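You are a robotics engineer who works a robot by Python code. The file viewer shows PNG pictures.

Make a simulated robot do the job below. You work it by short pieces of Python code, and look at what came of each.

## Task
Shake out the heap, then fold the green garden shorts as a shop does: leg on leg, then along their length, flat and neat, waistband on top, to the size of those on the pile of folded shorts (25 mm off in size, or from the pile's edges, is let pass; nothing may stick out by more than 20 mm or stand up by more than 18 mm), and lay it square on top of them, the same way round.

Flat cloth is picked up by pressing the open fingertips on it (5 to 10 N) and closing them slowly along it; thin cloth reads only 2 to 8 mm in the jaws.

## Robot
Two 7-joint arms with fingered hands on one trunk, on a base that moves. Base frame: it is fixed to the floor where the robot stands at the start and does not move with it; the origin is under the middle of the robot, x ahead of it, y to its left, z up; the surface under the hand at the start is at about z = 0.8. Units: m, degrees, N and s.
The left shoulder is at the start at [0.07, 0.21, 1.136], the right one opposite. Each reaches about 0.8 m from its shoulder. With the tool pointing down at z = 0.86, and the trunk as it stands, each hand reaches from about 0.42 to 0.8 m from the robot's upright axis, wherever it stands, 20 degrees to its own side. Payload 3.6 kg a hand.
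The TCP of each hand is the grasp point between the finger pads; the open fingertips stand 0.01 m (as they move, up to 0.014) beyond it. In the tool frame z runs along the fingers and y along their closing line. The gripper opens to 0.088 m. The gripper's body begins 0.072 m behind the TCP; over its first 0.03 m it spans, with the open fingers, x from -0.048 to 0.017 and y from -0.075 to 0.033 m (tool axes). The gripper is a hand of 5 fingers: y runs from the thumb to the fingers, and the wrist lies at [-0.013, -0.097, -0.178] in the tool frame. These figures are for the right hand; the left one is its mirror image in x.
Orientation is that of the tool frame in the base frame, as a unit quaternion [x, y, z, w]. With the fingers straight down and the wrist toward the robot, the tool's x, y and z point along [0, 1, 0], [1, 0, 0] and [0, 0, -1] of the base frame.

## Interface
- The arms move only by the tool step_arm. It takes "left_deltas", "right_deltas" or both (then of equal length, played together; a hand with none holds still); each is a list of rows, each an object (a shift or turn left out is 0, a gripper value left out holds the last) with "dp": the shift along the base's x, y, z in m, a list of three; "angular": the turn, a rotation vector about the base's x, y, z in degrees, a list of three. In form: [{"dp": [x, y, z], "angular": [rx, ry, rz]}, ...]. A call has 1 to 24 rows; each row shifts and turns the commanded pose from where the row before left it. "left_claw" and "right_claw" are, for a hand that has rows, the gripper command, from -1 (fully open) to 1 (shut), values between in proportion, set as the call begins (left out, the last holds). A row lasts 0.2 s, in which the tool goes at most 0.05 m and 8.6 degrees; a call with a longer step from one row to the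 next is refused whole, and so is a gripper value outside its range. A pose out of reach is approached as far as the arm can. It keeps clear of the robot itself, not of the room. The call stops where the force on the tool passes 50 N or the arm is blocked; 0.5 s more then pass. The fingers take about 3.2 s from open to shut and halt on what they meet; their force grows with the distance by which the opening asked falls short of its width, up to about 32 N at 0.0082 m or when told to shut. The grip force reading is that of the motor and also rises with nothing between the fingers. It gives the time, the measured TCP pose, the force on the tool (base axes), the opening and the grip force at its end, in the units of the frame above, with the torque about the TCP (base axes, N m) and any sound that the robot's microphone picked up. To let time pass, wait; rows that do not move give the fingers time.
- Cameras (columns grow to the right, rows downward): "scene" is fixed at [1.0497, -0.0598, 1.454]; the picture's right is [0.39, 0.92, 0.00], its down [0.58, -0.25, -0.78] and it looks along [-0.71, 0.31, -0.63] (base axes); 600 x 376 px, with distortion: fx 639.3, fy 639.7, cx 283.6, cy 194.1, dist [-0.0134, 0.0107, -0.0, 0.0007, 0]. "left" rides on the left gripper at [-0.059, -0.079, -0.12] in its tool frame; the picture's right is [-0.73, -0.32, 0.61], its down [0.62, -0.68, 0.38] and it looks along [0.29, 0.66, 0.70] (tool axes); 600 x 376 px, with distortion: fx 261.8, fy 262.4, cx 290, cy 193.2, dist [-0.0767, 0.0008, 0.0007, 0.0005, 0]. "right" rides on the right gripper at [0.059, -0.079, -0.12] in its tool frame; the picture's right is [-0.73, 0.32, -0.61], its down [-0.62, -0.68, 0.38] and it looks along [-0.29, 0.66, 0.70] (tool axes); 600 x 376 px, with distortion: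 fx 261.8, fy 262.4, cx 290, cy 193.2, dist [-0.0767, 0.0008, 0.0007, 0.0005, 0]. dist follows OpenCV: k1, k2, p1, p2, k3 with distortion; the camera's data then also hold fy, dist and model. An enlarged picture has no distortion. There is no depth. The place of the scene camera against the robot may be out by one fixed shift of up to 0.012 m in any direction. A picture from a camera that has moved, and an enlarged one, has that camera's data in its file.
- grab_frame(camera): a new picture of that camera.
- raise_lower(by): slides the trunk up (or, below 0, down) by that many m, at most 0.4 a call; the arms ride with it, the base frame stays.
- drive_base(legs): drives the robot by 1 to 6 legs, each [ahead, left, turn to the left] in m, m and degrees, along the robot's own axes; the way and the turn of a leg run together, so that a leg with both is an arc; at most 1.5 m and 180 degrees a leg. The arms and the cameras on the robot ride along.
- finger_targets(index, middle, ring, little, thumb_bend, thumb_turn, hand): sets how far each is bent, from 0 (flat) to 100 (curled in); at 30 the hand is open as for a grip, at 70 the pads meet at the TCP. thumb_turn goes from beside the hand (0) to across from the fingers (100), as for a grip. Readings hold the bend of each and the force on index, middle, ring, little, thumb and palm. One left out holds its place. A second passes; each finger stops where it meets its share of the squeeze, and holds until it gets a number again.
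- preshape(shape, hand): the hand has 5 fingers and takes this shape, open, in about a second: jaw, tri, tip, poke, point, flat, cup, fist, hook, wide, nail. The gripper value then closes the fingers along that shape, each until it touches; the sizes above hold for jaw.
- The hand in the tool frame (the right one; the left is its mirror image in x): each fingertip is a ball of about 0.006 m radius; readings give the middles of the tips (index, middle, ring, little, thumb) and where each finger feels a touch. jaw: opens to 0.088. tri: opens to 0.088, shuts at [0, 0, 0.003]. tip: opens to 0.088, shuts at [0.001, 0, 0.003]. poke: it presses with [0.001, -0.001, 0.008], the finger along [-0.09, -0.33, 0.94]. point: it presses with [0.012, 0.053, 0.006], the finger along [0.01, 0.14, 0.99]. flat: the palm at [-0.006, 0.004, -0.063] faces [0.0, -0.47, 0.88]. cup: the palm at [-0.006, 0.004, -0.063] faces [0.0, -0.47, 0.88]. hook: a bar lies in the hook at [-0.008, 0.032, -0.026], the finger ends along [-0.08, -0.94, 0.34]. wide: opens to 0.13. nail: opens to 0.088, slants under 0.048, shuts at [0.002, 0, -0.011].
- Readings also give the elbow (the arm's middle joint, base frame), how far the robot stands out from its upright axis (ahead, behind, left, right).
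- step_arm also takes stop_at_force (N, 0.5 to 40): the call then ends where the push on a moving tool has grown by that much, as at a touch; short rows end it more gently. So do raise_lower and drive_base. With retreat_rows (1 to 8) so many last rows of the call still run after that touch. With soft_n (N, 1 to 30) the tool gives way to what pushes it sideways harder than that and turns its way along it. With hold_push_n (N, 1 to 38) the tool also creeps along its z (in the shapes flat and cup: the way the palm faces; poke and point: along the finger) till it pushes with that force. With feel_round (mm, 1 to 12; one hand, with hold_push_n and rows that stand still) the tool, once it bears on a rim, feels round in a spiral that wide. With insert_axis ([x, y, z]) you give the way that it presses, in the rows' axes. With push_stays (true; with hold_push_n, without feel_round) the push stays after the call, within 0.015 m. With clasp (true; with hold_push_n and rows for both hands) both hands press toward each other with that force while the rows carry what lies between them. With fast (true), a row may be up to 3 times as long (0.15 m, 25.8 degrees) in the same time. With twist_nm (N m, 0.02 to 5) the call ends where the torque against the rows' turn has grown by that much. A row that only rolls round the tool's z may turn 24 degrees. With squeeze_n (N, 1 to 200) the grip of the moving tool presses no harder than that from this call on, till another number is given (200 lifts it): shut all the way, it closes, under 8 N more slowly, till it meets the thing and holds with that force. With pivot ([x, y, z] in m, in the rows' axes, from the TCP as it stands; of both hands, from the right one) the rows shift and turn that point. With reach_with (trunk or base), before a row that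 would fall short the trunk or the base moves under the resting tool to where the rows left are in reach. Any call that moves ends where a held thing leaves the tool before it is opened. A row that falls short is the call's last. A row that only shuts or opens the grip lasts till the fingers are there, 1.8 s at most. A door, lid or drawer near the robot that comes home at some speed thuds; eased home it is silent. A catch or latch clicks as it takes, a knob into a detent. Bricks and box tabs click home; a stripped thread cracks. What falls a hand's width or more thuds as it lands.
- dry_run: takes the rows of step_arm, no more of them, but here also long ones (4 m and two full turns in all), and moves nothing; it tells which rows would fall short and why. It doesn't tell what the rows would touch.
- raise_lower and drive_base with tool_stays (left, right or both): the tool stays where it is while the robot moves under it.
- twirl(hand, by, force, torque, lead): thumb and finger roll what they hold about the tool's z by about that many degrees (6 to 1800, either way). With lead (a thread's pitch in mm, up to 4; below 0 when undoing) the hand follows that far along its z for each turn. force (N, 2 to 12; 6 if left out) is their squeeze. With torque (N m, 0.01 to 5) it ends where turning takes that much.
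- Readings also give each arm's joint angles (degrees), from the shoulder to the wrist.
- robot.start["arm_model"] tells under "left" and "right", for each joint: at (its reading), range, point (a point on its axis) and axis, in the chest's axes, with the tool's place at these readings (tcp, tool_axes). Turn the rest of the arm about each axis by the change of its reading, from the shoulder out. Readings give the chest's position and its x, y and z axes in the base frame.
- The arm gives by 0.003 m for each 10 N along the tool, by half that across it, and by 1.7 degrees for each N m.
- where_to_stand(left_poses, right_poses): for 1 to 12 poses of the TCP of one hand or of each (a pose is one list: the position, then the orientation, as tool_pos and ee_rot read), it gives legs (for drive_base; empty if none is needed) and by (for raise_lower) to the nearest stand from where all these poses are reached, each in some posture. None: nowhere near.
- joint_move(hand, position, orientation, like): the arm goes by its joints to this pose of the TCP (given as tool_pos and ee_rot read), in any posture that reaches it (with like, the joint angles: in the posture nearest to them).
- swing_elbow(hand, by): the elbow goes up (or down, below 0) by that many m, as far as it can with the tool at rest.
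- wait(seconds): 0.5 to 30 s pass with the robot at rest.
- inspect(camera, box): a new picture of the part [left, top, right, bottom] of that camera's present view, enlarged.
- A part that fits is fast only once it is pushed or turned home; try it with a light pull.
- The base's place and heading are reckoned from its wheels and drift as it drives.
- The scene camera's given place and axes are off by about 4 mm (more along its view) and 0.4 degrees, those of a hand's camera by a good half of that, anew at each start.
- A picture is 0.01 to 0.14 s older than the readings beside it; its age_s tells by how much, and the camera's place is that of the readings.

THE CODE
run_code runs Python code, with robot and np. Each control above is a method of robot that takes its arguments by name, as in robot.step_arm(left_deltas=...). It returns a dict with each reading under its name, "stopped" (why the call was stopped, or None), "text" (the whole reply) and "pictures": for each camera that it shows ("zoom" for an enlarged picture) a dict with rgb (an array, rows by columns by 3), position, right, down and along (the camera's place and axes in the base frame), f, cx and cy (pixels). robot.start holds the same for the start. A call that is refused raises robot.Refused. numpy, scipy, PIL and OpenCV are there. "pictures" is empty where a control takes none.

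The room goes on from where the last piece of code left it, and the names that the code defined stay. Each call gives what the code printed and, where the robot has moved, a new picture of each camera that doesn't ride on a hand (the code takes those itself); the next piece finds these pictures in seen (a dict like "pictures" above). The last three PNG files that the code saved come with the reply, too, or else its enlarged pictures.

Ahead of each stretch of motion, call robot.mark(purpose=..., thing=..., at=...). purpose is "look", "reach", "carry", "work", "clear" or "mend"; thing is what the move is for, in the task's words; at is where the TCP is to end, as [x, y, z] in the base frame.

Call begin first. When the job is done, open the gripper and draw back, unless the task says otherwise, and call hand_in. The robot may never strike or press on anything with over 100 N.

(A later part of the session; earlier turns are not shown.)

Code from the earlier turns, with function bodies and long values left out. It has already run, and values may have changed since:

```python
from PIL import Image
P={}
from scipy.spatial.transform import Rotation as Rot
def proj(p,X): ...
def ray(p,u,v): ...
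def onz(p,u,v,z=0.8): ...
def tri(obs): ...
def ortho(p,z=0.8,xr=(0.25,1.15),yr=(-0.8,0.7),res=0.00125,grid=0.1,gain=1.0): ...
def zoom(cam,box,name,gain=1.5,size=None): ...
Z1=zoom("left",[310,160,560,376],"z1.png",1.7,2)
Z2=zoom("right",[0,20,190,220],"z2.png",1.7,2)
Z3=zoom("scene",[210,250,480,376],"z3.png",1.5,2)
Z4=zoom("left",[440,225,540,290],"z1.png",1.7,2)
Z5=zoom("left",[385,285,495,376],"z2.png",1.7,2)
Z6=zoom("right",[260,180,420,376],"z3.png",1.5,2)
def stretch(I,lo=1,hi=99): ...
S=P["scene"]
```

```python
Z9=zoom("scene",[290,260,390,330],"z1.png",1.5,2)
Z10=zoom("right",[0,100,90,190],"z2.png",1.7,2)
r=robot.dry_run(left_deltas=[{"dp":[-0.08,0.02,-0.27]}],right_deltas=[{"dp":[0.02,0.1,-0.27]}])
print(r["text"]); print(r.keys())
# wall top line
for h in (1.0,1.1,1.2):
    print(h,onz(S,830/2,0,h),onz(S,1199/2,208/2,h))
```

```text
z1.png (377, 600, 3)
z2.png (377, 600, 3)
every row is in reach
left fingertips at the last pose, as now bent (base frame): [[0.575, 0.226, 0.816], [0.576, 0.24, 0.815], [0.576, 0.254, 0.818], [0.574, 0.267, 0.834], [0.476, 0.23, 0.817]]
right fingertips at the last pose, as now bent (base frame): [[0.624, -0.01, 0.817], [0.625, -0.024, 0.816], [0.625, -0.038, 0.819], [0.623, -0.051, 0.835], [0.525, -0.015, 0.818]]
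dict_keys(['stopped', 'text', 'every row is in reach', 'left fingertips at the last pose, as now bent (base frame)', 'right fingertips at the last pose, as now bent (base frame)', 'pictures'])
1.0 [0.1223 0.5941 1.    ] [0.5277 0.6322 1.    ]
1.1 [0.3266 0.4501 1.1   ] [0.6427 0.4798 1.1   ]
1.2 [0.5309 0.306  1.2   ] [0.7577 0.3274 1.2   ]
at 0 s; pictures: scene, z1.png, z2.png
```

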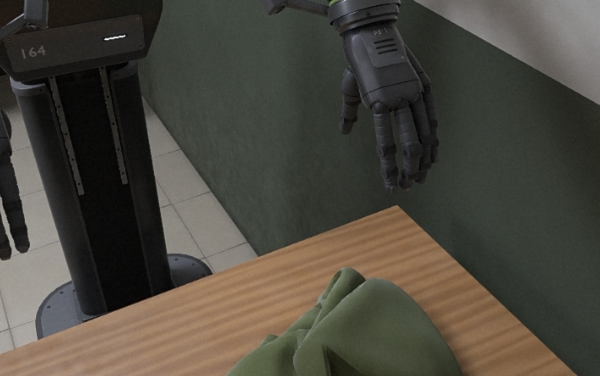

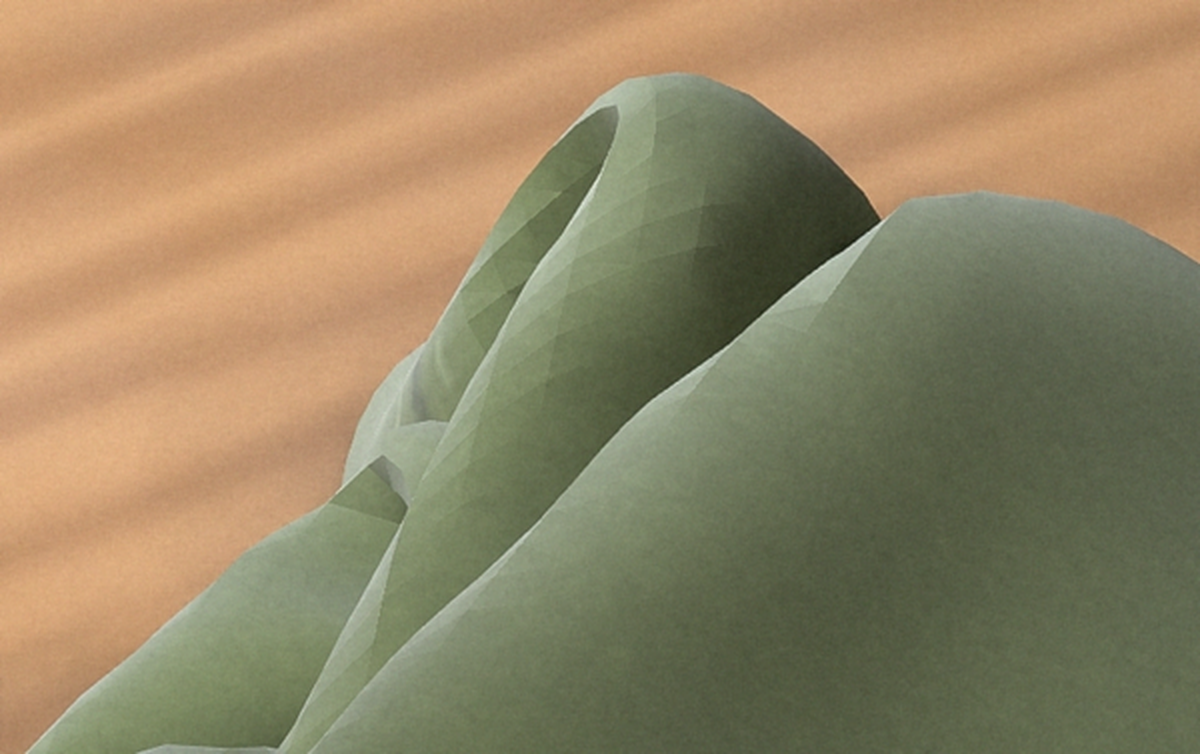

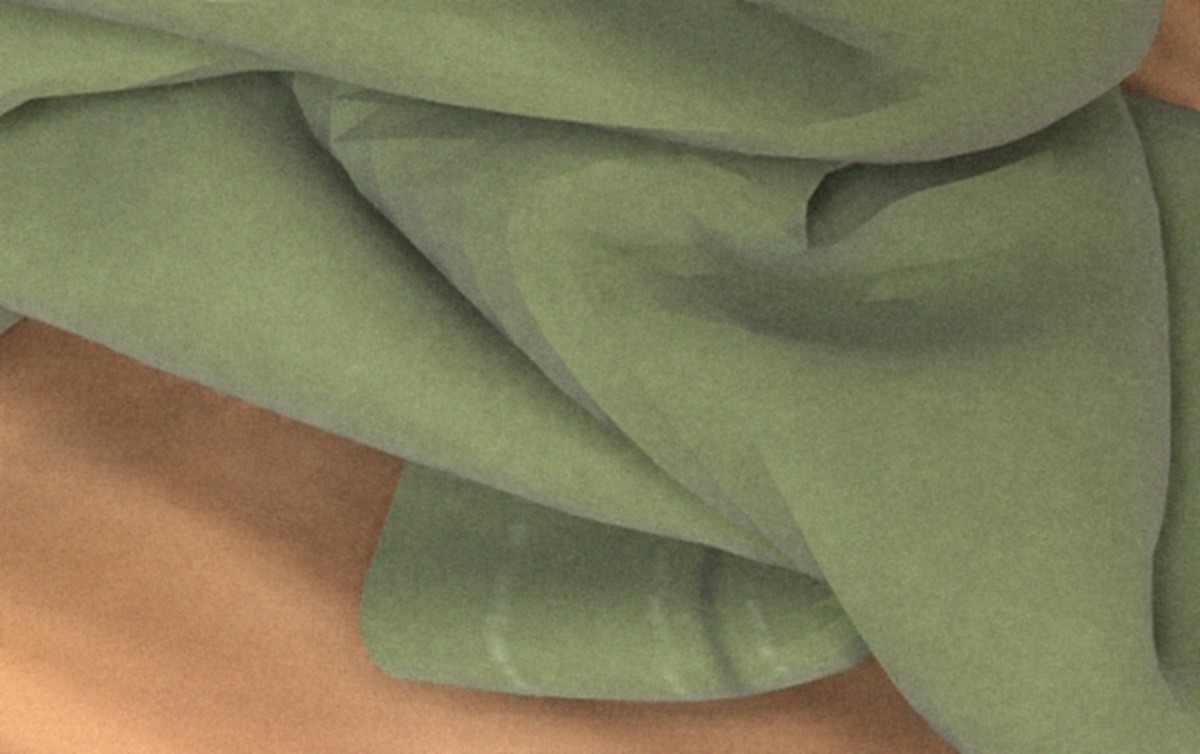

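```python
from scipy.optimize import least_squares
AM=robot.start["arm_model"]
def fk(h,q):
    m=AM[h]; R=np.eye(3); t=np.zeros(3); pts=[]
    for i in range(7):
        p=np.array(m["point"][i]); a=np.array(m["axis"][i]); a=a/np.linalg.norm(a)
        pts.append(R@p+t)
        Ri=Rot.from_rotvec(a*np.radians(q[i]-m["at"][i])).as_matrix()
        t=R@(p-Ri@p)+t; R=R@Ri
    return R@np.array(m["tcp"])+t, R@np.array(m["tool_axes"]).T, pts
def chest(bx,by,hd,z): 
    return np.array([bx,by,z]),Rot.from_euler("z",hd,degrees=True).as_matrix()
R0=np.array([[0,1,0],[1,0,0],[0,0,-1.]]).T
def ori(yaw=0,pitch=0,roll=0):
    # pitch>0: fingers lean forward (hand's own); roll>0: fingers lean to hand's left
    return (Rot.from_euler("z",yaw,degrees=True)*Rot.from_euler("y",-pitch,degrees=True)*Rot.from_euler("x",roll,degrees=True)).as_matrix()@R0
def sols(h,pos,R,ch,n=14,seed=0):
    c,Rc=ch; p=Rc.T@(np.array(pos)-c); Rl=Rc.T@R
    rg=np.array(AM[h]["range"]); rng=np.random.default_rng(seed); out=[]
    def f(q):
        x,Rx,_=fk(h,q); return np.r_[(x-p)*10,Rot.from_matrix(Rx@Rl.T).as_rotvec()]
    for k in range(n):
        q0=np.clip(np.array(AM[h]["at"])+rng.normal(0,40 if k else 0.1,7),rg[:,0]+3,rg[:,1]-3)
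        s=least_squares(f,q0,bounds=(rg[:,0]+2,rg[:,1]-2),max_nfev=60,x_scale=50)
        if s.cost<1e-5:
            e=Rc@fk(h,s.x)[2][3]+c; out.append((s.x,e,np.min(np.minimum(s.x-rg[:,0],rg[:,1]-s.x))))
    return out
def wall(p): return 0.4754+0.094*p[0]-p[1]
import time
t=time.time()
for ch in [chest(0,0,0,1.136),chest(0.05,-0.1,0,1.136)]:
  for yaw in (0,30,-30):
    s=sols("left",[0.535,0.22,0.81],ori(yaw),ch)
    print(ch[0],yaw,len(s))
    for q,e,m in sorted(s,key=lambda a:a[1][1])[::4]: print("   ",q.round(0),e.round(3),round(m),round(wall(e),3))
print(time.time()-t)
```

```text
[0.    0.    1.136] 0 5
    [ 108.   41. -145.  107.   37.  -39.  102.] [0.305 0.397 1.191] 2 0.107
    [ 64.  55. -85. 107.  37. -60.  66.] [0.247 0.445 1.052] 21 0.054
[0.    0.    1.136] 30 8
    [ 103.   35. -137.  106.   48.  -61.  121.] [0.326 0.372 1.177] 10 0.134
    [  86.   45. -113.  106.   41.  -74.  107.] [0.302 0.407 1.109] 7 0.097
[0.    0.    1.136] -30 3
    [ 104.   48. -139.  101.   58.  -18.   48.] [0.282 0.427 1.17 ] 8 0.075
[ 0.05  -0.1    1.136] 0 2
    [ 102.   69. -133.  114.   37.  -39.   75.] [0.246 0.39  1.143] 14 0.109
[ 0.05  -0.1    1.136] 30 8
    [ 107.   57. -142.  116.   37.  -59.  113.] [0.296 0.359 1.168] 5 0.145
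    [  81.   66. -109.  116.   34.  -68.   99.] [0.263 0.379 1.105] 13 0.121
[ 0.05  -0.1    1.136] -30 5
    [ 110.   68. -144.  105.   79.  -18.   12.] [0.246 0.388 1.159] 3 0.11
    [ 65.  75. -89. 105.  75. -33.   4.] [0.212 0.4   1.093] 39 0.096
6.383641719818115
at 0 s; pictures: none, as the robot has not moved
```

```python
for ch in [chest(0.02,-0.15,0,1.136),chest(0.03,-0.2,0,1.136),chest(0.03,-0.2,10,1.136)]:
  for yaw in (0,20):
    s=sols("left",[0.53,0.22,0.81],ori(yaw),ch)
    print(ch[0],yaw,len(s))
    ss=sorted(s,key=lambda a:a[1][1])
    for q,e,m in ss[:1]+ss[-1:]: print("   ",q.round(0),e.round(3),round(m),round(wall(e),3))
for uv in [(470,390),(500,408),(540,405)]:
    print(tri([(Z5,uv[0]/2,uv[1]/2),(Z9,612/2,105/2)]))
print(tri([(Z5,697/2,155/2),(Z9,383/2,456/2)]))
```

```text
[ 0.02  -0.15   1.136] 0 4
    [ 110.   67. -145.  104.   46.  -28.   68.] [0.222 0.336 1.162] 2 0.161
    [ 109.   68. -143.  104.   46.  -29.   66.] [0.219 0.337 1.158] 4 0.159
[ 0.02  -0.15   1.136] 20 4
    [  85.   71. -113.  107.   39.  -52.   81.] [0.213 0.34  1.116] 29 0.155
    [ 61.  72. -83. 107.  38. -57.  73.] [0.196 0.342 1.079] 24 0.152
[ 0.03  -0.2    1.136] 0 3
    [ 108.   75. -141.  100.   57.  -26.   48.] [0.197 0.301 1.147] 6 0.193
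    [  86.   79. -113.  100.   58.  -32.   41.] [0.182 0.305 1.119] 34 0.187
[ 0.03  -0.2    1.136] 20 2
    [ 105.   73. -136.  104.   42.  -41.   80.] [0.208 0.297 1.144] 11 0.198
    [ 35.  75. -53. 104.  41. -54.  61.] [0.17  0.3   1.062] 27 0.192
[ 0.03  -0.2    1.136] 0 3
    [ 105.   55. -141.   92.   62.  -20.   53.] [0.207 0.287 1.165] 6 0.208
    [  80.   63. -104.   92.   62.  -35.   36.] [0.173 0.303 1.101] 43 0.189
[ 0.03  -0.2    1.136] 20 4
    [ 106.   51. -143.   96.   46.  -34.   88.] [0.222 0.277 1.173] 4 0.219
    [  78.   61. -102.   96.   45.  -48.   67.] [0.182 0.298 1.096] 33 0.194
(array([0.5544, 0.2257, 0.8665]), [array([-19.9,   1.8]), array([-23.3,   5. ])])
(array([0.5515, 0.2255, 0.8636]), [array([-25.9,   2.1]), array([-30.1,   6. ])])
(array([0.5508, 0.2228, 0.8635]), [array([-36.3,   2.3]), array([-41.8,   7.2])])
(array([0.5715, 0.1835, 0.8421]), [array([-35.9,   2.6]), array([-43.2,   3.5])])
at 0 s; pictures: none, as the robot has not moved
```

```python
ST=dict(robot.start)
def upd(r):
    global ST
    for k,v in r.items():
        if k not in("pictures",): ST[k]=v
    return r
def pose(h): return np.array(ST[h+"_tool_pos"],float),Rot.from_quat(ST[h+"_ee_rot"]).as_matrix()
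def show(r=None,hs=("left","right")):
    print("t",ST["t"],"stopped",ST["stopped"],"base",ST["robot x, y, heading"],"chest z",ST["chest position"][2])
    for h in hs:
        p,R=pose(h); e=Rot.from_matrix(R@R0.T).as_euler("ZYX",degrees=True)*[1,-1,1]
        print(" ",h,p,"ypr",e.round(1),"F",ST[h+"_contact_force"],"w",ST[h+"_width"],"g",ST[h+"_gripper_force"],"ff",ST[h+"_finger forces"])
        print("     q",ST[h+"_joint angles"],"elbow",ST[h+"_elbow"],"wall",round(wall(ST[h+"_elbow"]),3))
def grab(c):
    r=robot.grab_frame(camera=c); return r["pictures"][c]
def save(p,name,gain=1.3,s=2):
    im=np.clip(p["rgb"].astype(float)*gain,0,255).astype(np.uint8); I=Image.fromarray(im)
    I.resize((int(I.width*s),int(I.height*s)),Image.LANCZOS).save(name)
robot.mark(purpose="reach",thing="waistband of the green garden shorts",at=[0.53,0.22,0.815])
r=upd(robot.drive_base(legs=[[0.02,-0.16,0]])); print(r["text"])
L1=grab("left");R1=grab("right")
save(L1,"a.png");save(R1,"b.png")
```

```text
t: 2.2
left_tool_pos: [0.6261, 0.0463, 1.0877]
left_ee_rot: [0.708, 0.706, -0.001, 0.0]
left_contact_force: [-0.1, 0.2, -0.1]
left_moment: [-0.01, -0.02, -0.02]
left_width: 0.0877
left_gripper_force: 0.1
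left_shape: jaw
left_bend: [30.0, 30.0, 30.0, 30.0, 30.0, 97.0]
left_finger forces: [0.0, 0.1, 0.0, 0.0, 0.1, 0.0]
left_fingertips: [[-0.0053, 0.0494, 0.003], [0.0086, 0.0497, 0.0029], [0.0227, 0.0497, -0.0002], [0.0357, 0.0484, -0.0159], [-0.0003, -0.0493, 0.0016]]
left_joint angles: [117.8, 45.3, -105.7, 92.4, 82.0, -68.1, 49.6]
left_elbow: [0.302, 0.244, 1.239]
right_tool_pos: [0.575, -0.2794, 1.0885]
right_ee_rot: [0.708, 0.706, -0.001, -0.001]
right_contact_force: [0.0, 0.4, -0.1]
right_moment: [-0.04, -0.03, -0.03]
right_width: 0.0877
right_gripper_force: 0.0
right_shape: jaw
right_bend: [30.0, 30.0, 30.0, 30.0, 30.0, 97.0]
right_finger forces: [0.0, 0.0, 0.1, 0.0, 0.0, 0.1]
right_fingertips: [[0.0045, 0.05, 0.002], [-0.01, 0.0498, 0.0032], [-0.0228, 0.0501, -0.0007], [-0.0359, 0.0481, -0.016], [-0.0003, -0.0491, 0.0008]]
right_joint angles: [126.5, 35.8, -112.8, 103.4, -96.0, 67.7, -111.0]
right_elbow: [0.308, -0.532, 1.285]
trunk travel left (down, up): [-0.672, 0.268]
robot x, y, heading: [0.0207, -0.1648, 0.0]
stands out: [0.67, 0.27, 0.48, 0.44]
chest position: [0.0224, -0.163, 1.1359]
chest axes: [[1.0, -0.0016, -0.003], [0.0015, 1.0, -0.0008], [0.003, 0.0008, 1.0]]
at 2 s; pictures: scene, a.png, b.png
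```

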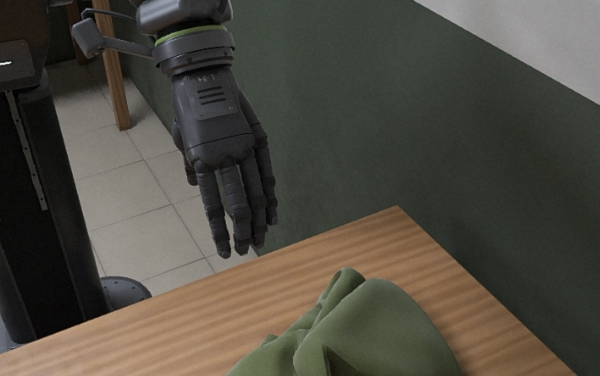

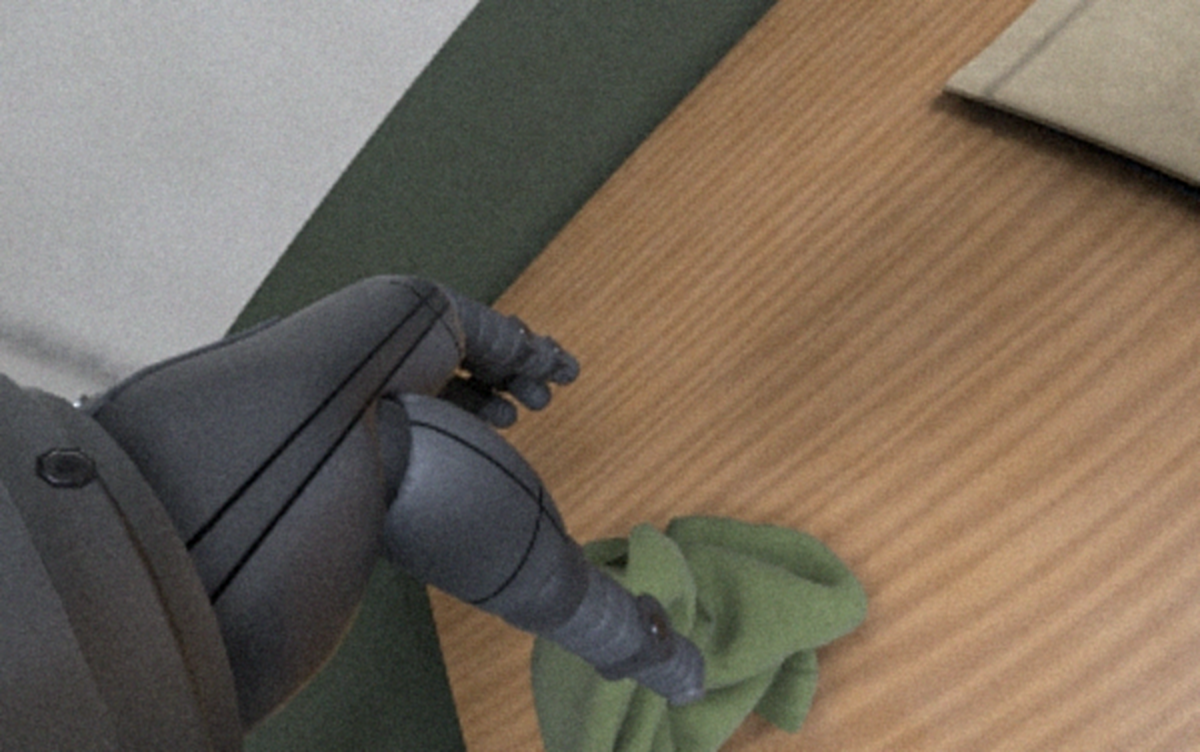

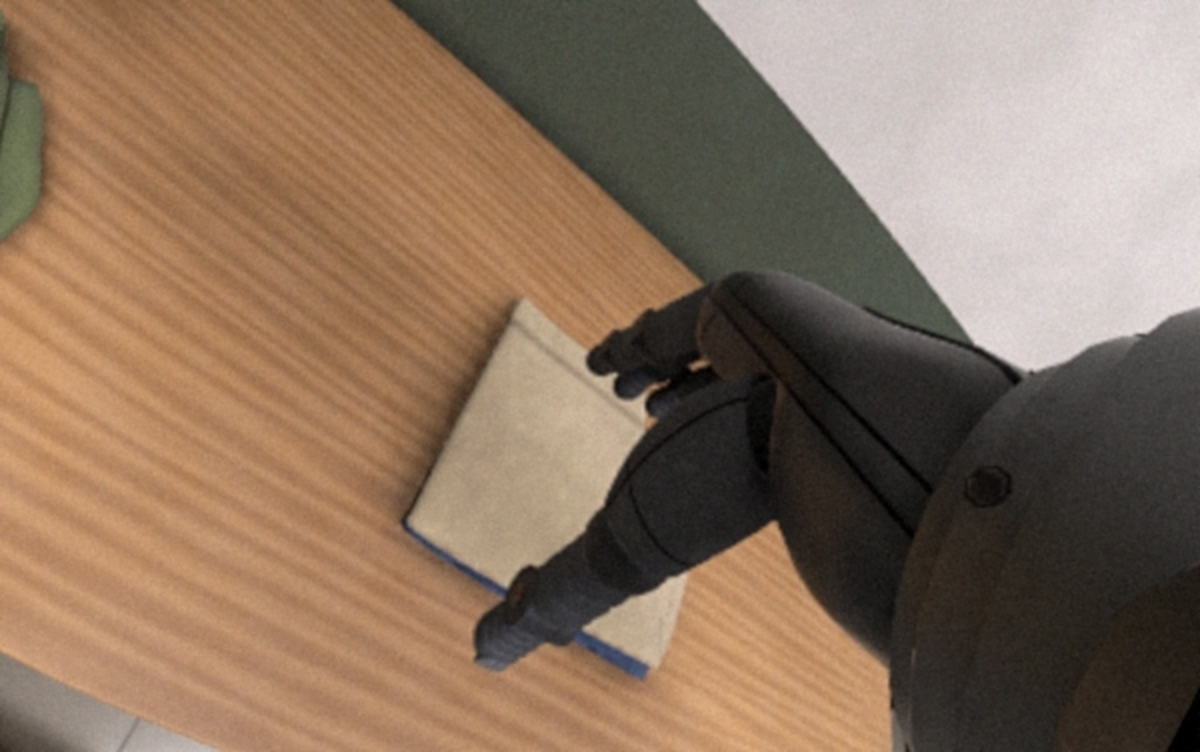

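```python
PL=zoom("left",[460,0,600,110],"z1.png",1.4,2)
PR=zoom("right",[190,135,360,350],"z2.png",1.3,2)
a=ortho(PR,z=0.83,xr=(0.55,0.98),yr=(-0.65,-0.2),res=0.0007,grid=0.05,gain=1.3)
b=ortho(PL,z=0.83,xr=(0.55,0.98),yr=(-0.65,-0.2),res=0.0007,grid=0.05,gain=1.3)
I=Image.new("RGB",(a.width*2,a.height));I.paste(a,(0,0));I.paste(b,(a.width,0));I.save("z3.png")
```

```text
z1.png (377, 600, 3)
z2.png (377, 600, 3)
at 2 s; pictures: z1.png, z2.png, z3.png
```

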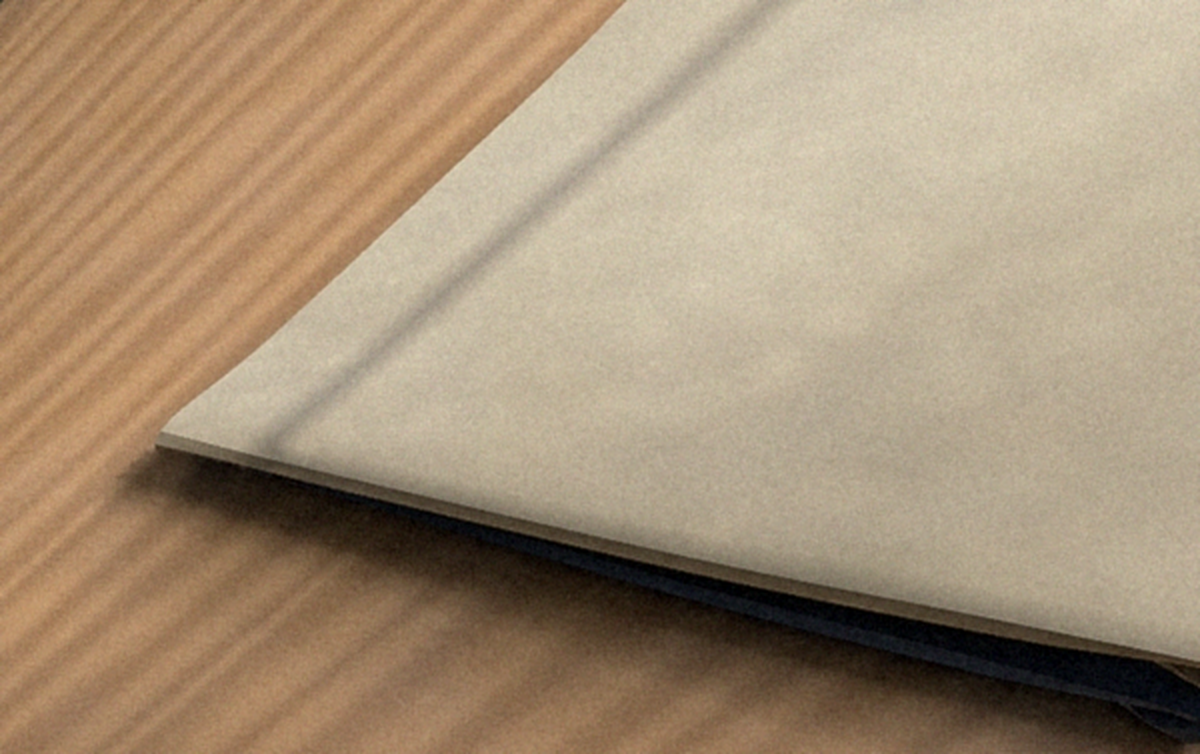

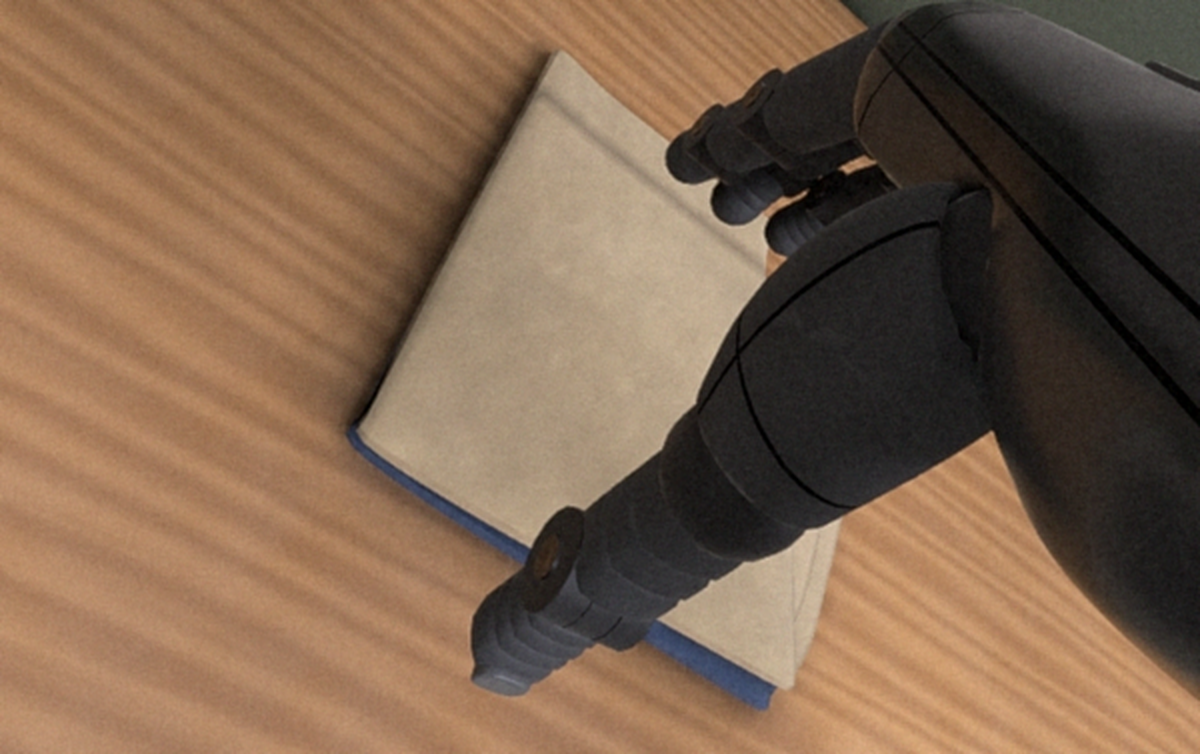

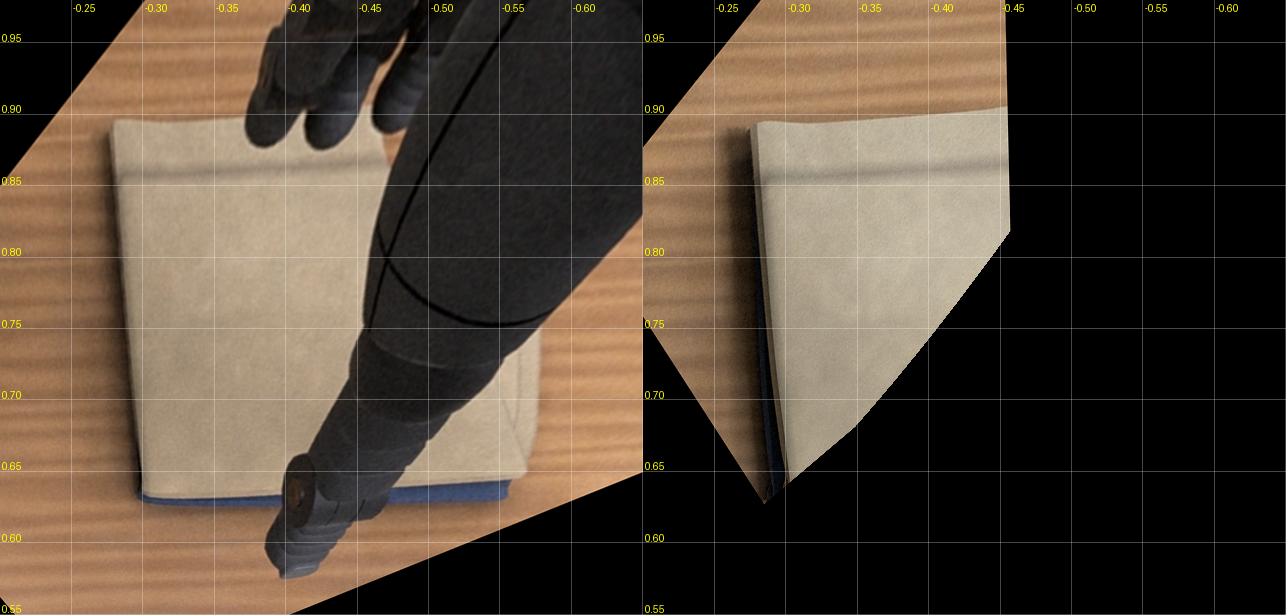

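```python
from scipy.spatial.transform import Slerp
def ease(n,kind="smooth"):
    s=np.arange(1,n+1)/n
    if kind=="lin" or n<3: return s
    # trapezoid speed profile
    a=min(0.3,2.0/n); t=s
    v=1/(1-a)
    return np.where(t<a,v*t*t/(2*a),np.where(t>1-a,1-v*(1-t)**2/(2*a),v*(t-a/2)))
def rows_from(p0,R0_,ps,Rs):
    out=[];pp,RR=p0,R0_
    for p,R in zip(ps,Rs):
        out.append({"dp":[float(x) for x in p-pp],"angular":[float(x) for x in np.degrees(Rot.from_matrix(R@RR.T).as_rotvec())]}); pp,RR=p,R
    return out
from scipy.interpolate import PchipInterpolator
def plan(wps,v=0.04,w=7.0,n=None,kind="smooth"):
    # wps: {hand:[(pos,R or None),...]} same count for both hands; smooth path through them
    K={}
    for h,l in wps.items():
        p,R=pose(h); ps=[p];Rs=[R]
        for q,Q in l:
            ps.append(np.array(q,float) if q is not None else ps[-1]); Rs.append(Q if Q is not None else Rs[-1])
        K[h]=(np.array(ps),Rot.from_matrix(np.array(Rs)))
    m=len(next(iter(K.values()))[0])-1
    d=np.zeros(m)
    for h,(ps,Rs) in K.items():
        d=np.maximum(d,np.maximum(np.linalg.norm(np.diff(ps,axis=0),axis=1)/v,np.degrees((Rs[1:]*Rs[:-1].inv()).magnitude())/w))
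    d=np.maximum(d,1e-3); T=np.r_[0,np.cumsum(d)]
    N=n or max(1,int(np.ceil(T[-1]+ (1.5 if kind=="smooth" and T[-1]>1.2 else 0))))
    while True:
        s=np.clip(ease(N,kind)*T[-1],0,T[-1]); out={}; ok=True
        for h,(ps,Rs) in K.items():
            P_=PchipInterpolator(T,ps)(s); R_=Slerp(T,Rs)(s).as_matrix()
            out[h]=rows_from(ps[0],Rs[0].as_matrix(),P_,R_)
            if max(np.linalg.norm(r["dp"]) for r in out[h])>0.0495 or max(np.linalg.norm(r["angular"]) for r in out[h])>8.5: ok=False
        if ok: return out
        N+=1
def dry(rows):
    N=len(next(iter(rows.values())))
    k=int(np.ceil(N/24)); kw={}
    for h,rs in rows.items():
        o=[]
        for i in range(0,N,k):
            c=rs[i:i+k]; R=Rot.identity()
            for r in c: R=Rot.from_rotvec(np.radians(r["angular"]))*R
            o.append({"dp":[float(x) for x in np.sum([r["dp"] for r in c],0)],"angular":[float(x) for x in np.degrees(R.as_rotvec())]})
        kw[h+"_deltas"]=o
    t=robot.dry_run(**kw)["text"]
    t="\n".join(l for l in t.split("\n") if "fingertips at the last" not in l); print("dry:",N,"rows:",t)
    return t.startswith("every row")
def run(rows,claw={},**kw):
    N=len(next(iter(rows.values())))
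    for i in range(0,N,24):
        a={h+"_deltas":rs[i:i+24] for h,rs in rows.items()}
        if i==0:
            for h,c in claw.items(): a[h+"_claw"]=float(c)
        r=upd(robot.step_arm(**a,**kw))
        if r["stopped"]: print("STOPPED",r["stopped"]); break
    known=("t:","left_","right_","trunk travel","robot x","stands out","chest")
    ex=[l for l in r["text"].split("\n") if not l.startswith(known)]
    if ex: print("  >>",ex)
    return r
def claw(w): return float(np.clip(1-2*w/0.088,-1,1))
def still(n): return [{"dp":[0,0,0],"angular":[0,0,0]} for _ in range(n)]
rows=plan({"left":[([0.56,0.17,1.03],ori(8)),([0.525,0.22,0.93],ori(10))]})
if dry(rows):
    run(rows,{"left":claw(0.06)}); show(hs=["left"]); print(ST["left_fingertips"])
    L2=grab("left"); save(L2,"a.png")
```

```text
dry: 9 rows: every row is in reach
  >> ["left joints allow a turn about the tool's z of: [100.0, -60.0]"]
t 5.1 stopped None base [0.0207, -0.1648, 0.0] chest z 1.1357
  left [0.5239 0.2191 0.9314] ypr [10.1 -0.1 -0.2] F [-0.4, -0.4, -0.5] w 0.0592 g 0.1 ff [0.0, 0.1, 0.0, 0.0, 0.0, 0.0]
     q [107.7, 80.9, -114.2, 113.9, 60.9, -57.3, 53.0] elbow [0.164, 0.345, 1.147] wall 0.146
[[-0.0048, 0.0358, 0.0029], [0.0086, 0.0366, 0.0021], [0.0235, 0.036, -0.0002], [0.0357, 0.0386, -0.0106], [0.0005, -0.036, 0.0037]]
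at 5 s; pictures: scene, a.png
```

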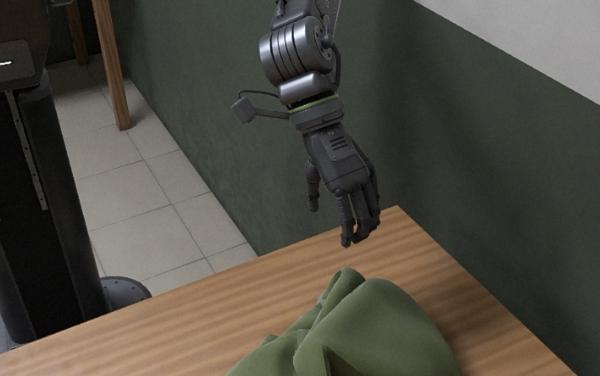

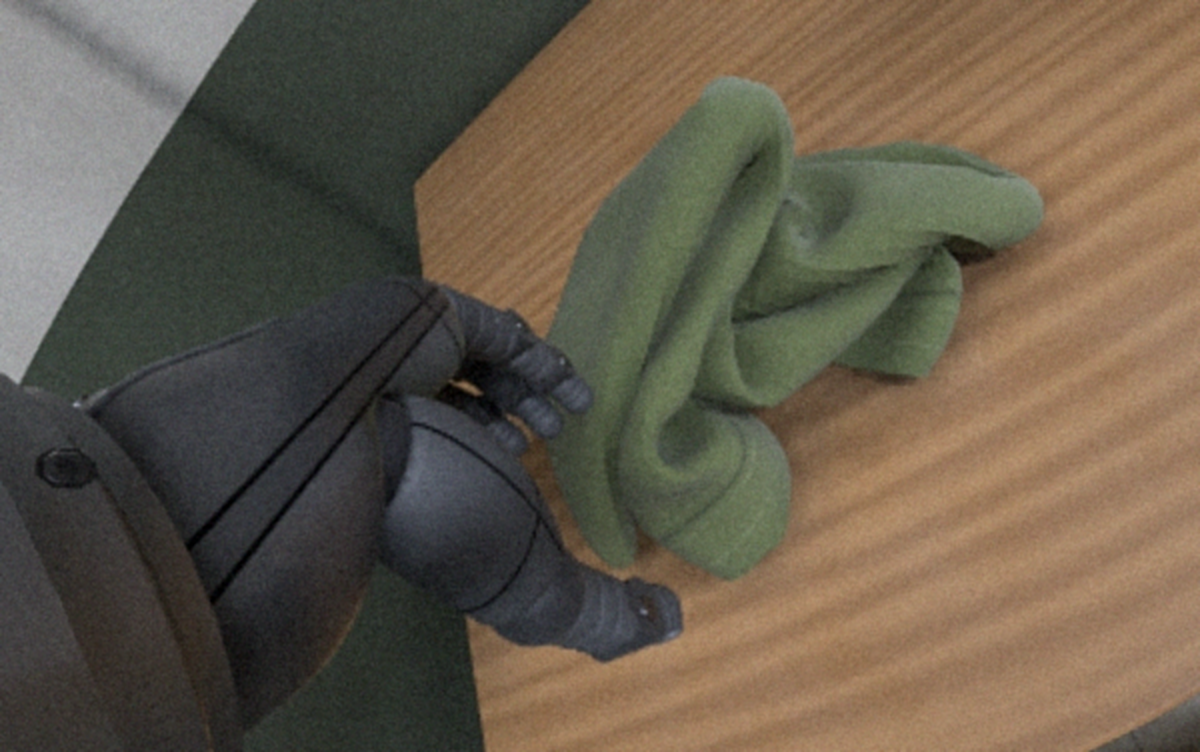

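```python
Za=zoom("left",[300,185,420,300],"z1.png",1.7,2)
Zb=zoom("left",[400,105,520,200],"z2.png",1.7,2)
Zc=zoom("scene",[290,170,400,300],"z3.png",1.8,2)
```

```text
z1.png (377, 600, 3)
z2.png (377, 600, 3)
z3.png (377, 600, 3)
at 5 s; pictures: z1.png, z2.png, z3.png
```

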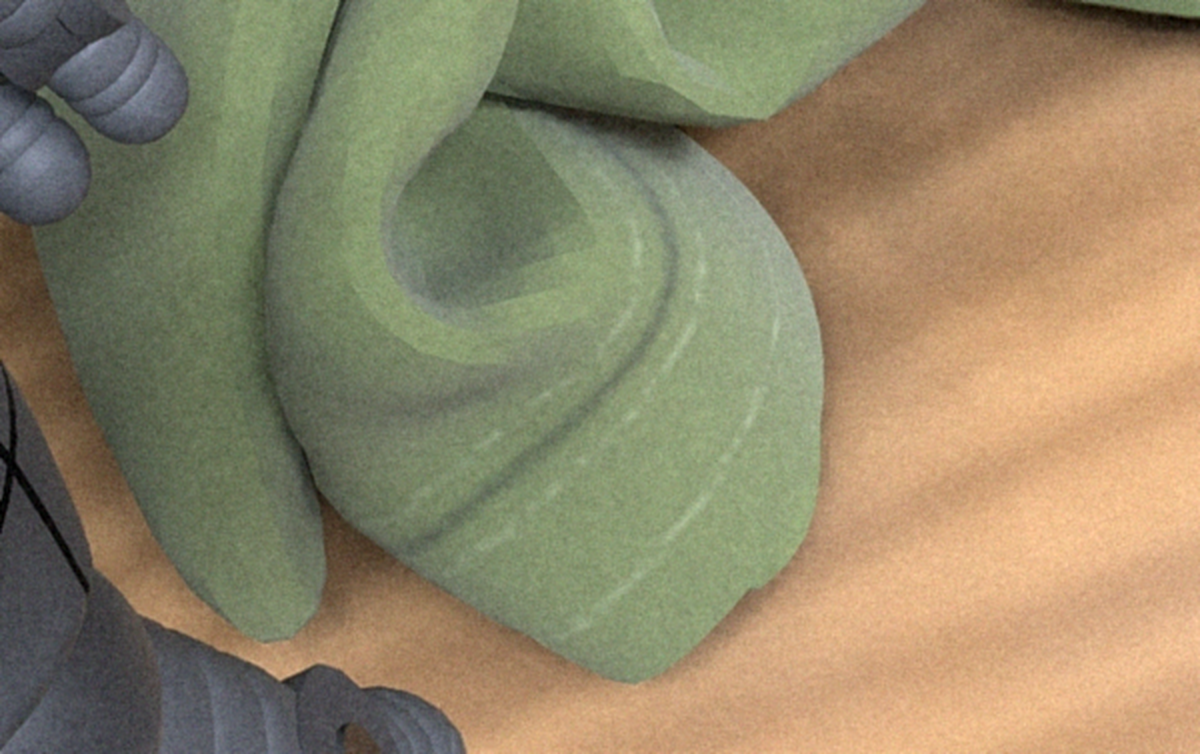

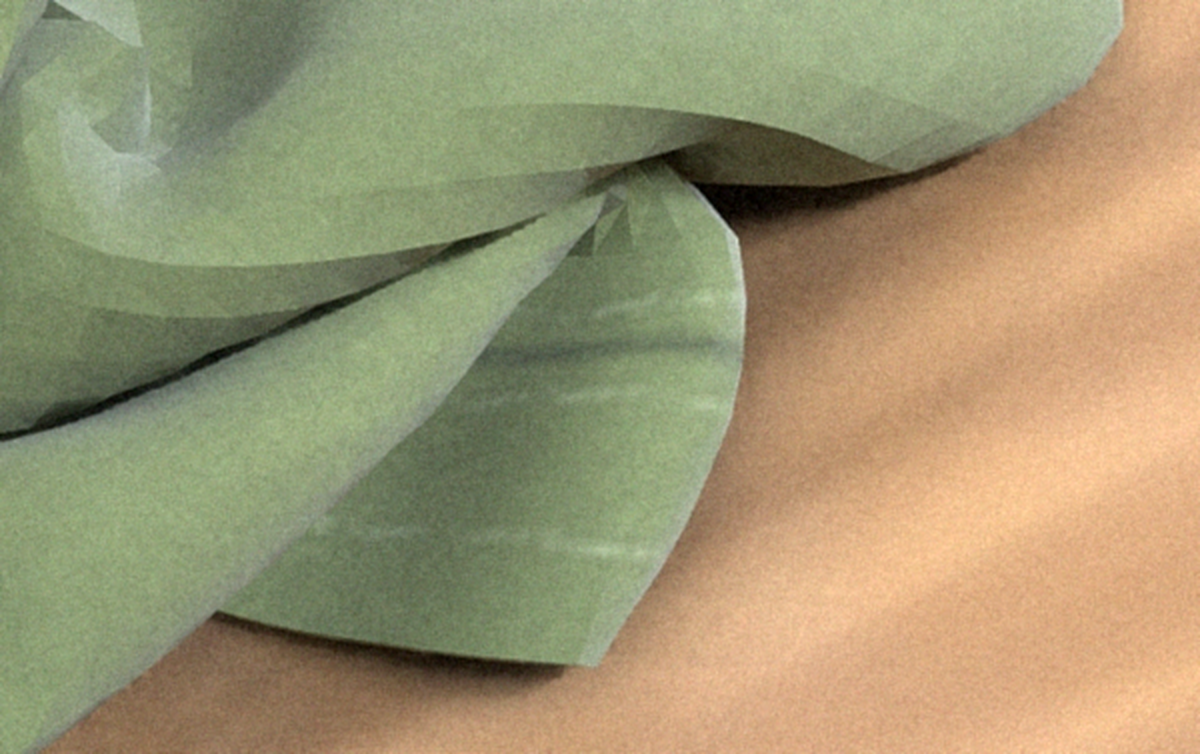

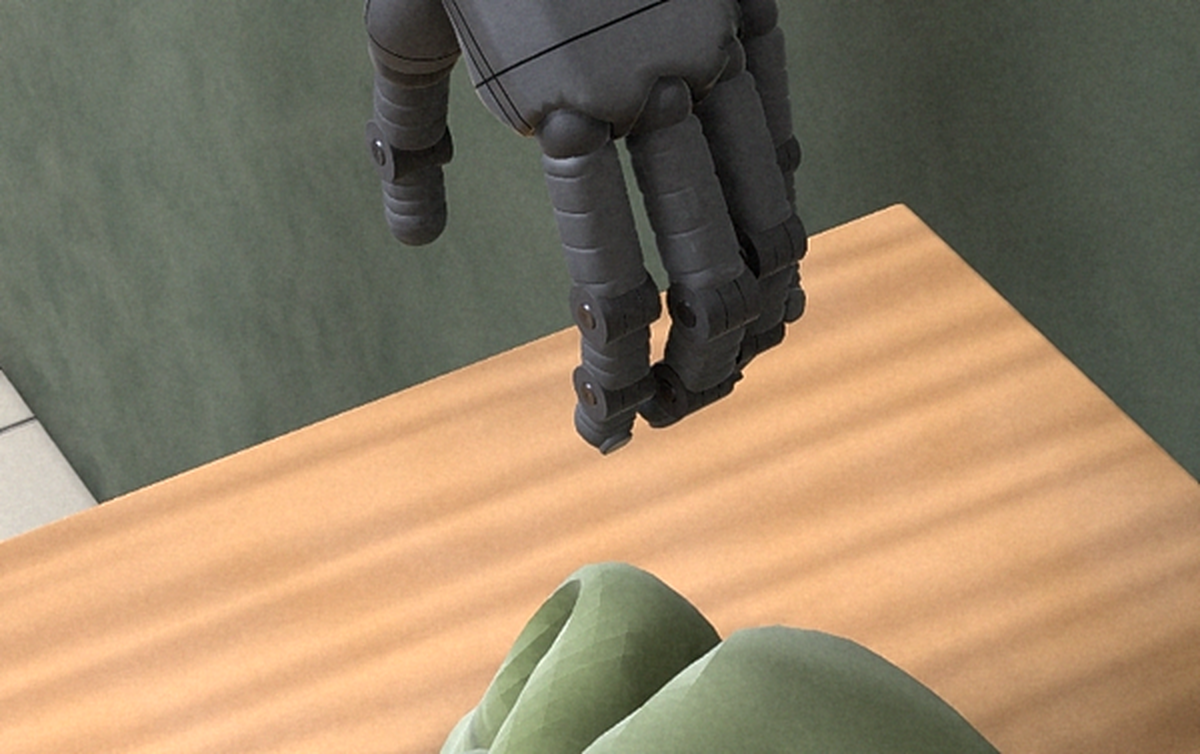

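```python
def T2(a,ua,b,ub): 
    X,res=tri([(a,ua[0]/2,ua[1]/2),(b,ub[0]/2,ub[1]/2)]); return X.round(4),res
print("B",T2(Z5,(636,645),Za,(637,682)))
print("B seam end",T2(Z5,(410,548),Za,(405,552)))
print("notch",T2(Z5,(745,535),Za,(752,590)))
print("nose",T2(Z5,(697,155),Za,(768,118)))
print("tip",T2(Z5,(250,620),Za,(275,641)))
print("crater",T2(Z5,(500,405),Za,(450,315)))
print("seam apex",T2(Z5,(645,320),Za,(675,260)))
print("A",T2(Z4,(777,648),Zb,(597,666)))
print("A seam",T2(Z4,(848,300),Zb,(742,347)))
print("A stitch",T2(Z4,(812,523),Zb,(668,552)))
print("A kink",T2(Z4,(808,172),Zb,(738,238)))
def tips(h):
    p,R=pose(h); return p+np.array(ST[h+"_fingertips"])@R.T
print(tips("left")); print(proj(Zc,tips("left"))*2)
```

```text
B (array([0.5166, 0.2337, 0.8018]), [array([-1.4,  2.7]), array([ 2.2, -2.5])])
B seam end (array([0.5397, 0.2524, 0.8257]), [array([-1.6,  3.3]), array([ 2.6, -3.1])])
notch (array([0.5226, 0.2101, 0.8046]), [array([-4.7,  7.5]), array([ 7.1, -7.2])])
nose (array([0.5675, 0.1752, 0.8413]), [array([-2.6,  2.1]), array([ 3.3, -2.4])])
tip (array([0.5414, 0.2891, 0.8073]), [array([-0.6,  1.6]), array([ 1.1, -1.5])])
crater (array([0.549 , 0.2177, 0.8687]), [array([-0.9,  1.1]), array([ 1.2, -1.2])])
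seam apex (array([0.5518, 0.1946, 0.8475]), [array([ 1.3, -1.5]), array([-1.8,  1.4])])
A (array([0.5619, 0.116 , 0.8089]), [array([-2. ,  0.6]), array([ 1.9, -0.8])])
A seam (array([0.5869, 0.085 , 0.8136]), [array([-3. ,  0.8]), array([ 2.9, -1.3])])
A stitch (array([0.5704, 0.1037, 0.8093]), [array([-0.1, -0.2]), array([ 0. , -0.1])])
A kink (array([0.5999, 0.0776, 0.8134]), [array([-3.1,  0.9]), array([ 3.1, -1.4])])
[[0.56   0.2207 0.9285]
 [0.5584 0.234  0.9292]
 [0.5552 0.2486 0.9314]
 [0.5556 0.2611 0.9418]
 [0.4884 0.2132 0.9278]]
[[558.3926 398.8972]
 [612.3933 374.2382]
 [667.7525 338.1699]
 [725.2979 286.7944]
 [380.3662 205.2995]]
at 5 s; pictures: none, as the robot has not moved
```

```python
SC_SHIFT=-0.008*S["right"]-0.003*S["down"]
def fixs(p):
    q=dict(p); q["position"]=p["position"]+SC_SHIFT; return q
Zd=zoom("left",[415,165,475,200],"z1.png",2.2,2)
Ze=zoom("scene",[240,320,300,365],"z2.png",1.6,2)
Zf=zoom("scene",[280,335,380,376],"z3.png",2.5,2)
```

```text
z1.png (377, 600, 3)
z2.png (377, 600, 3)
z3.png (377, 600, 3)
at 5 s; pictures: z1.png, z2.png, z3.png
```

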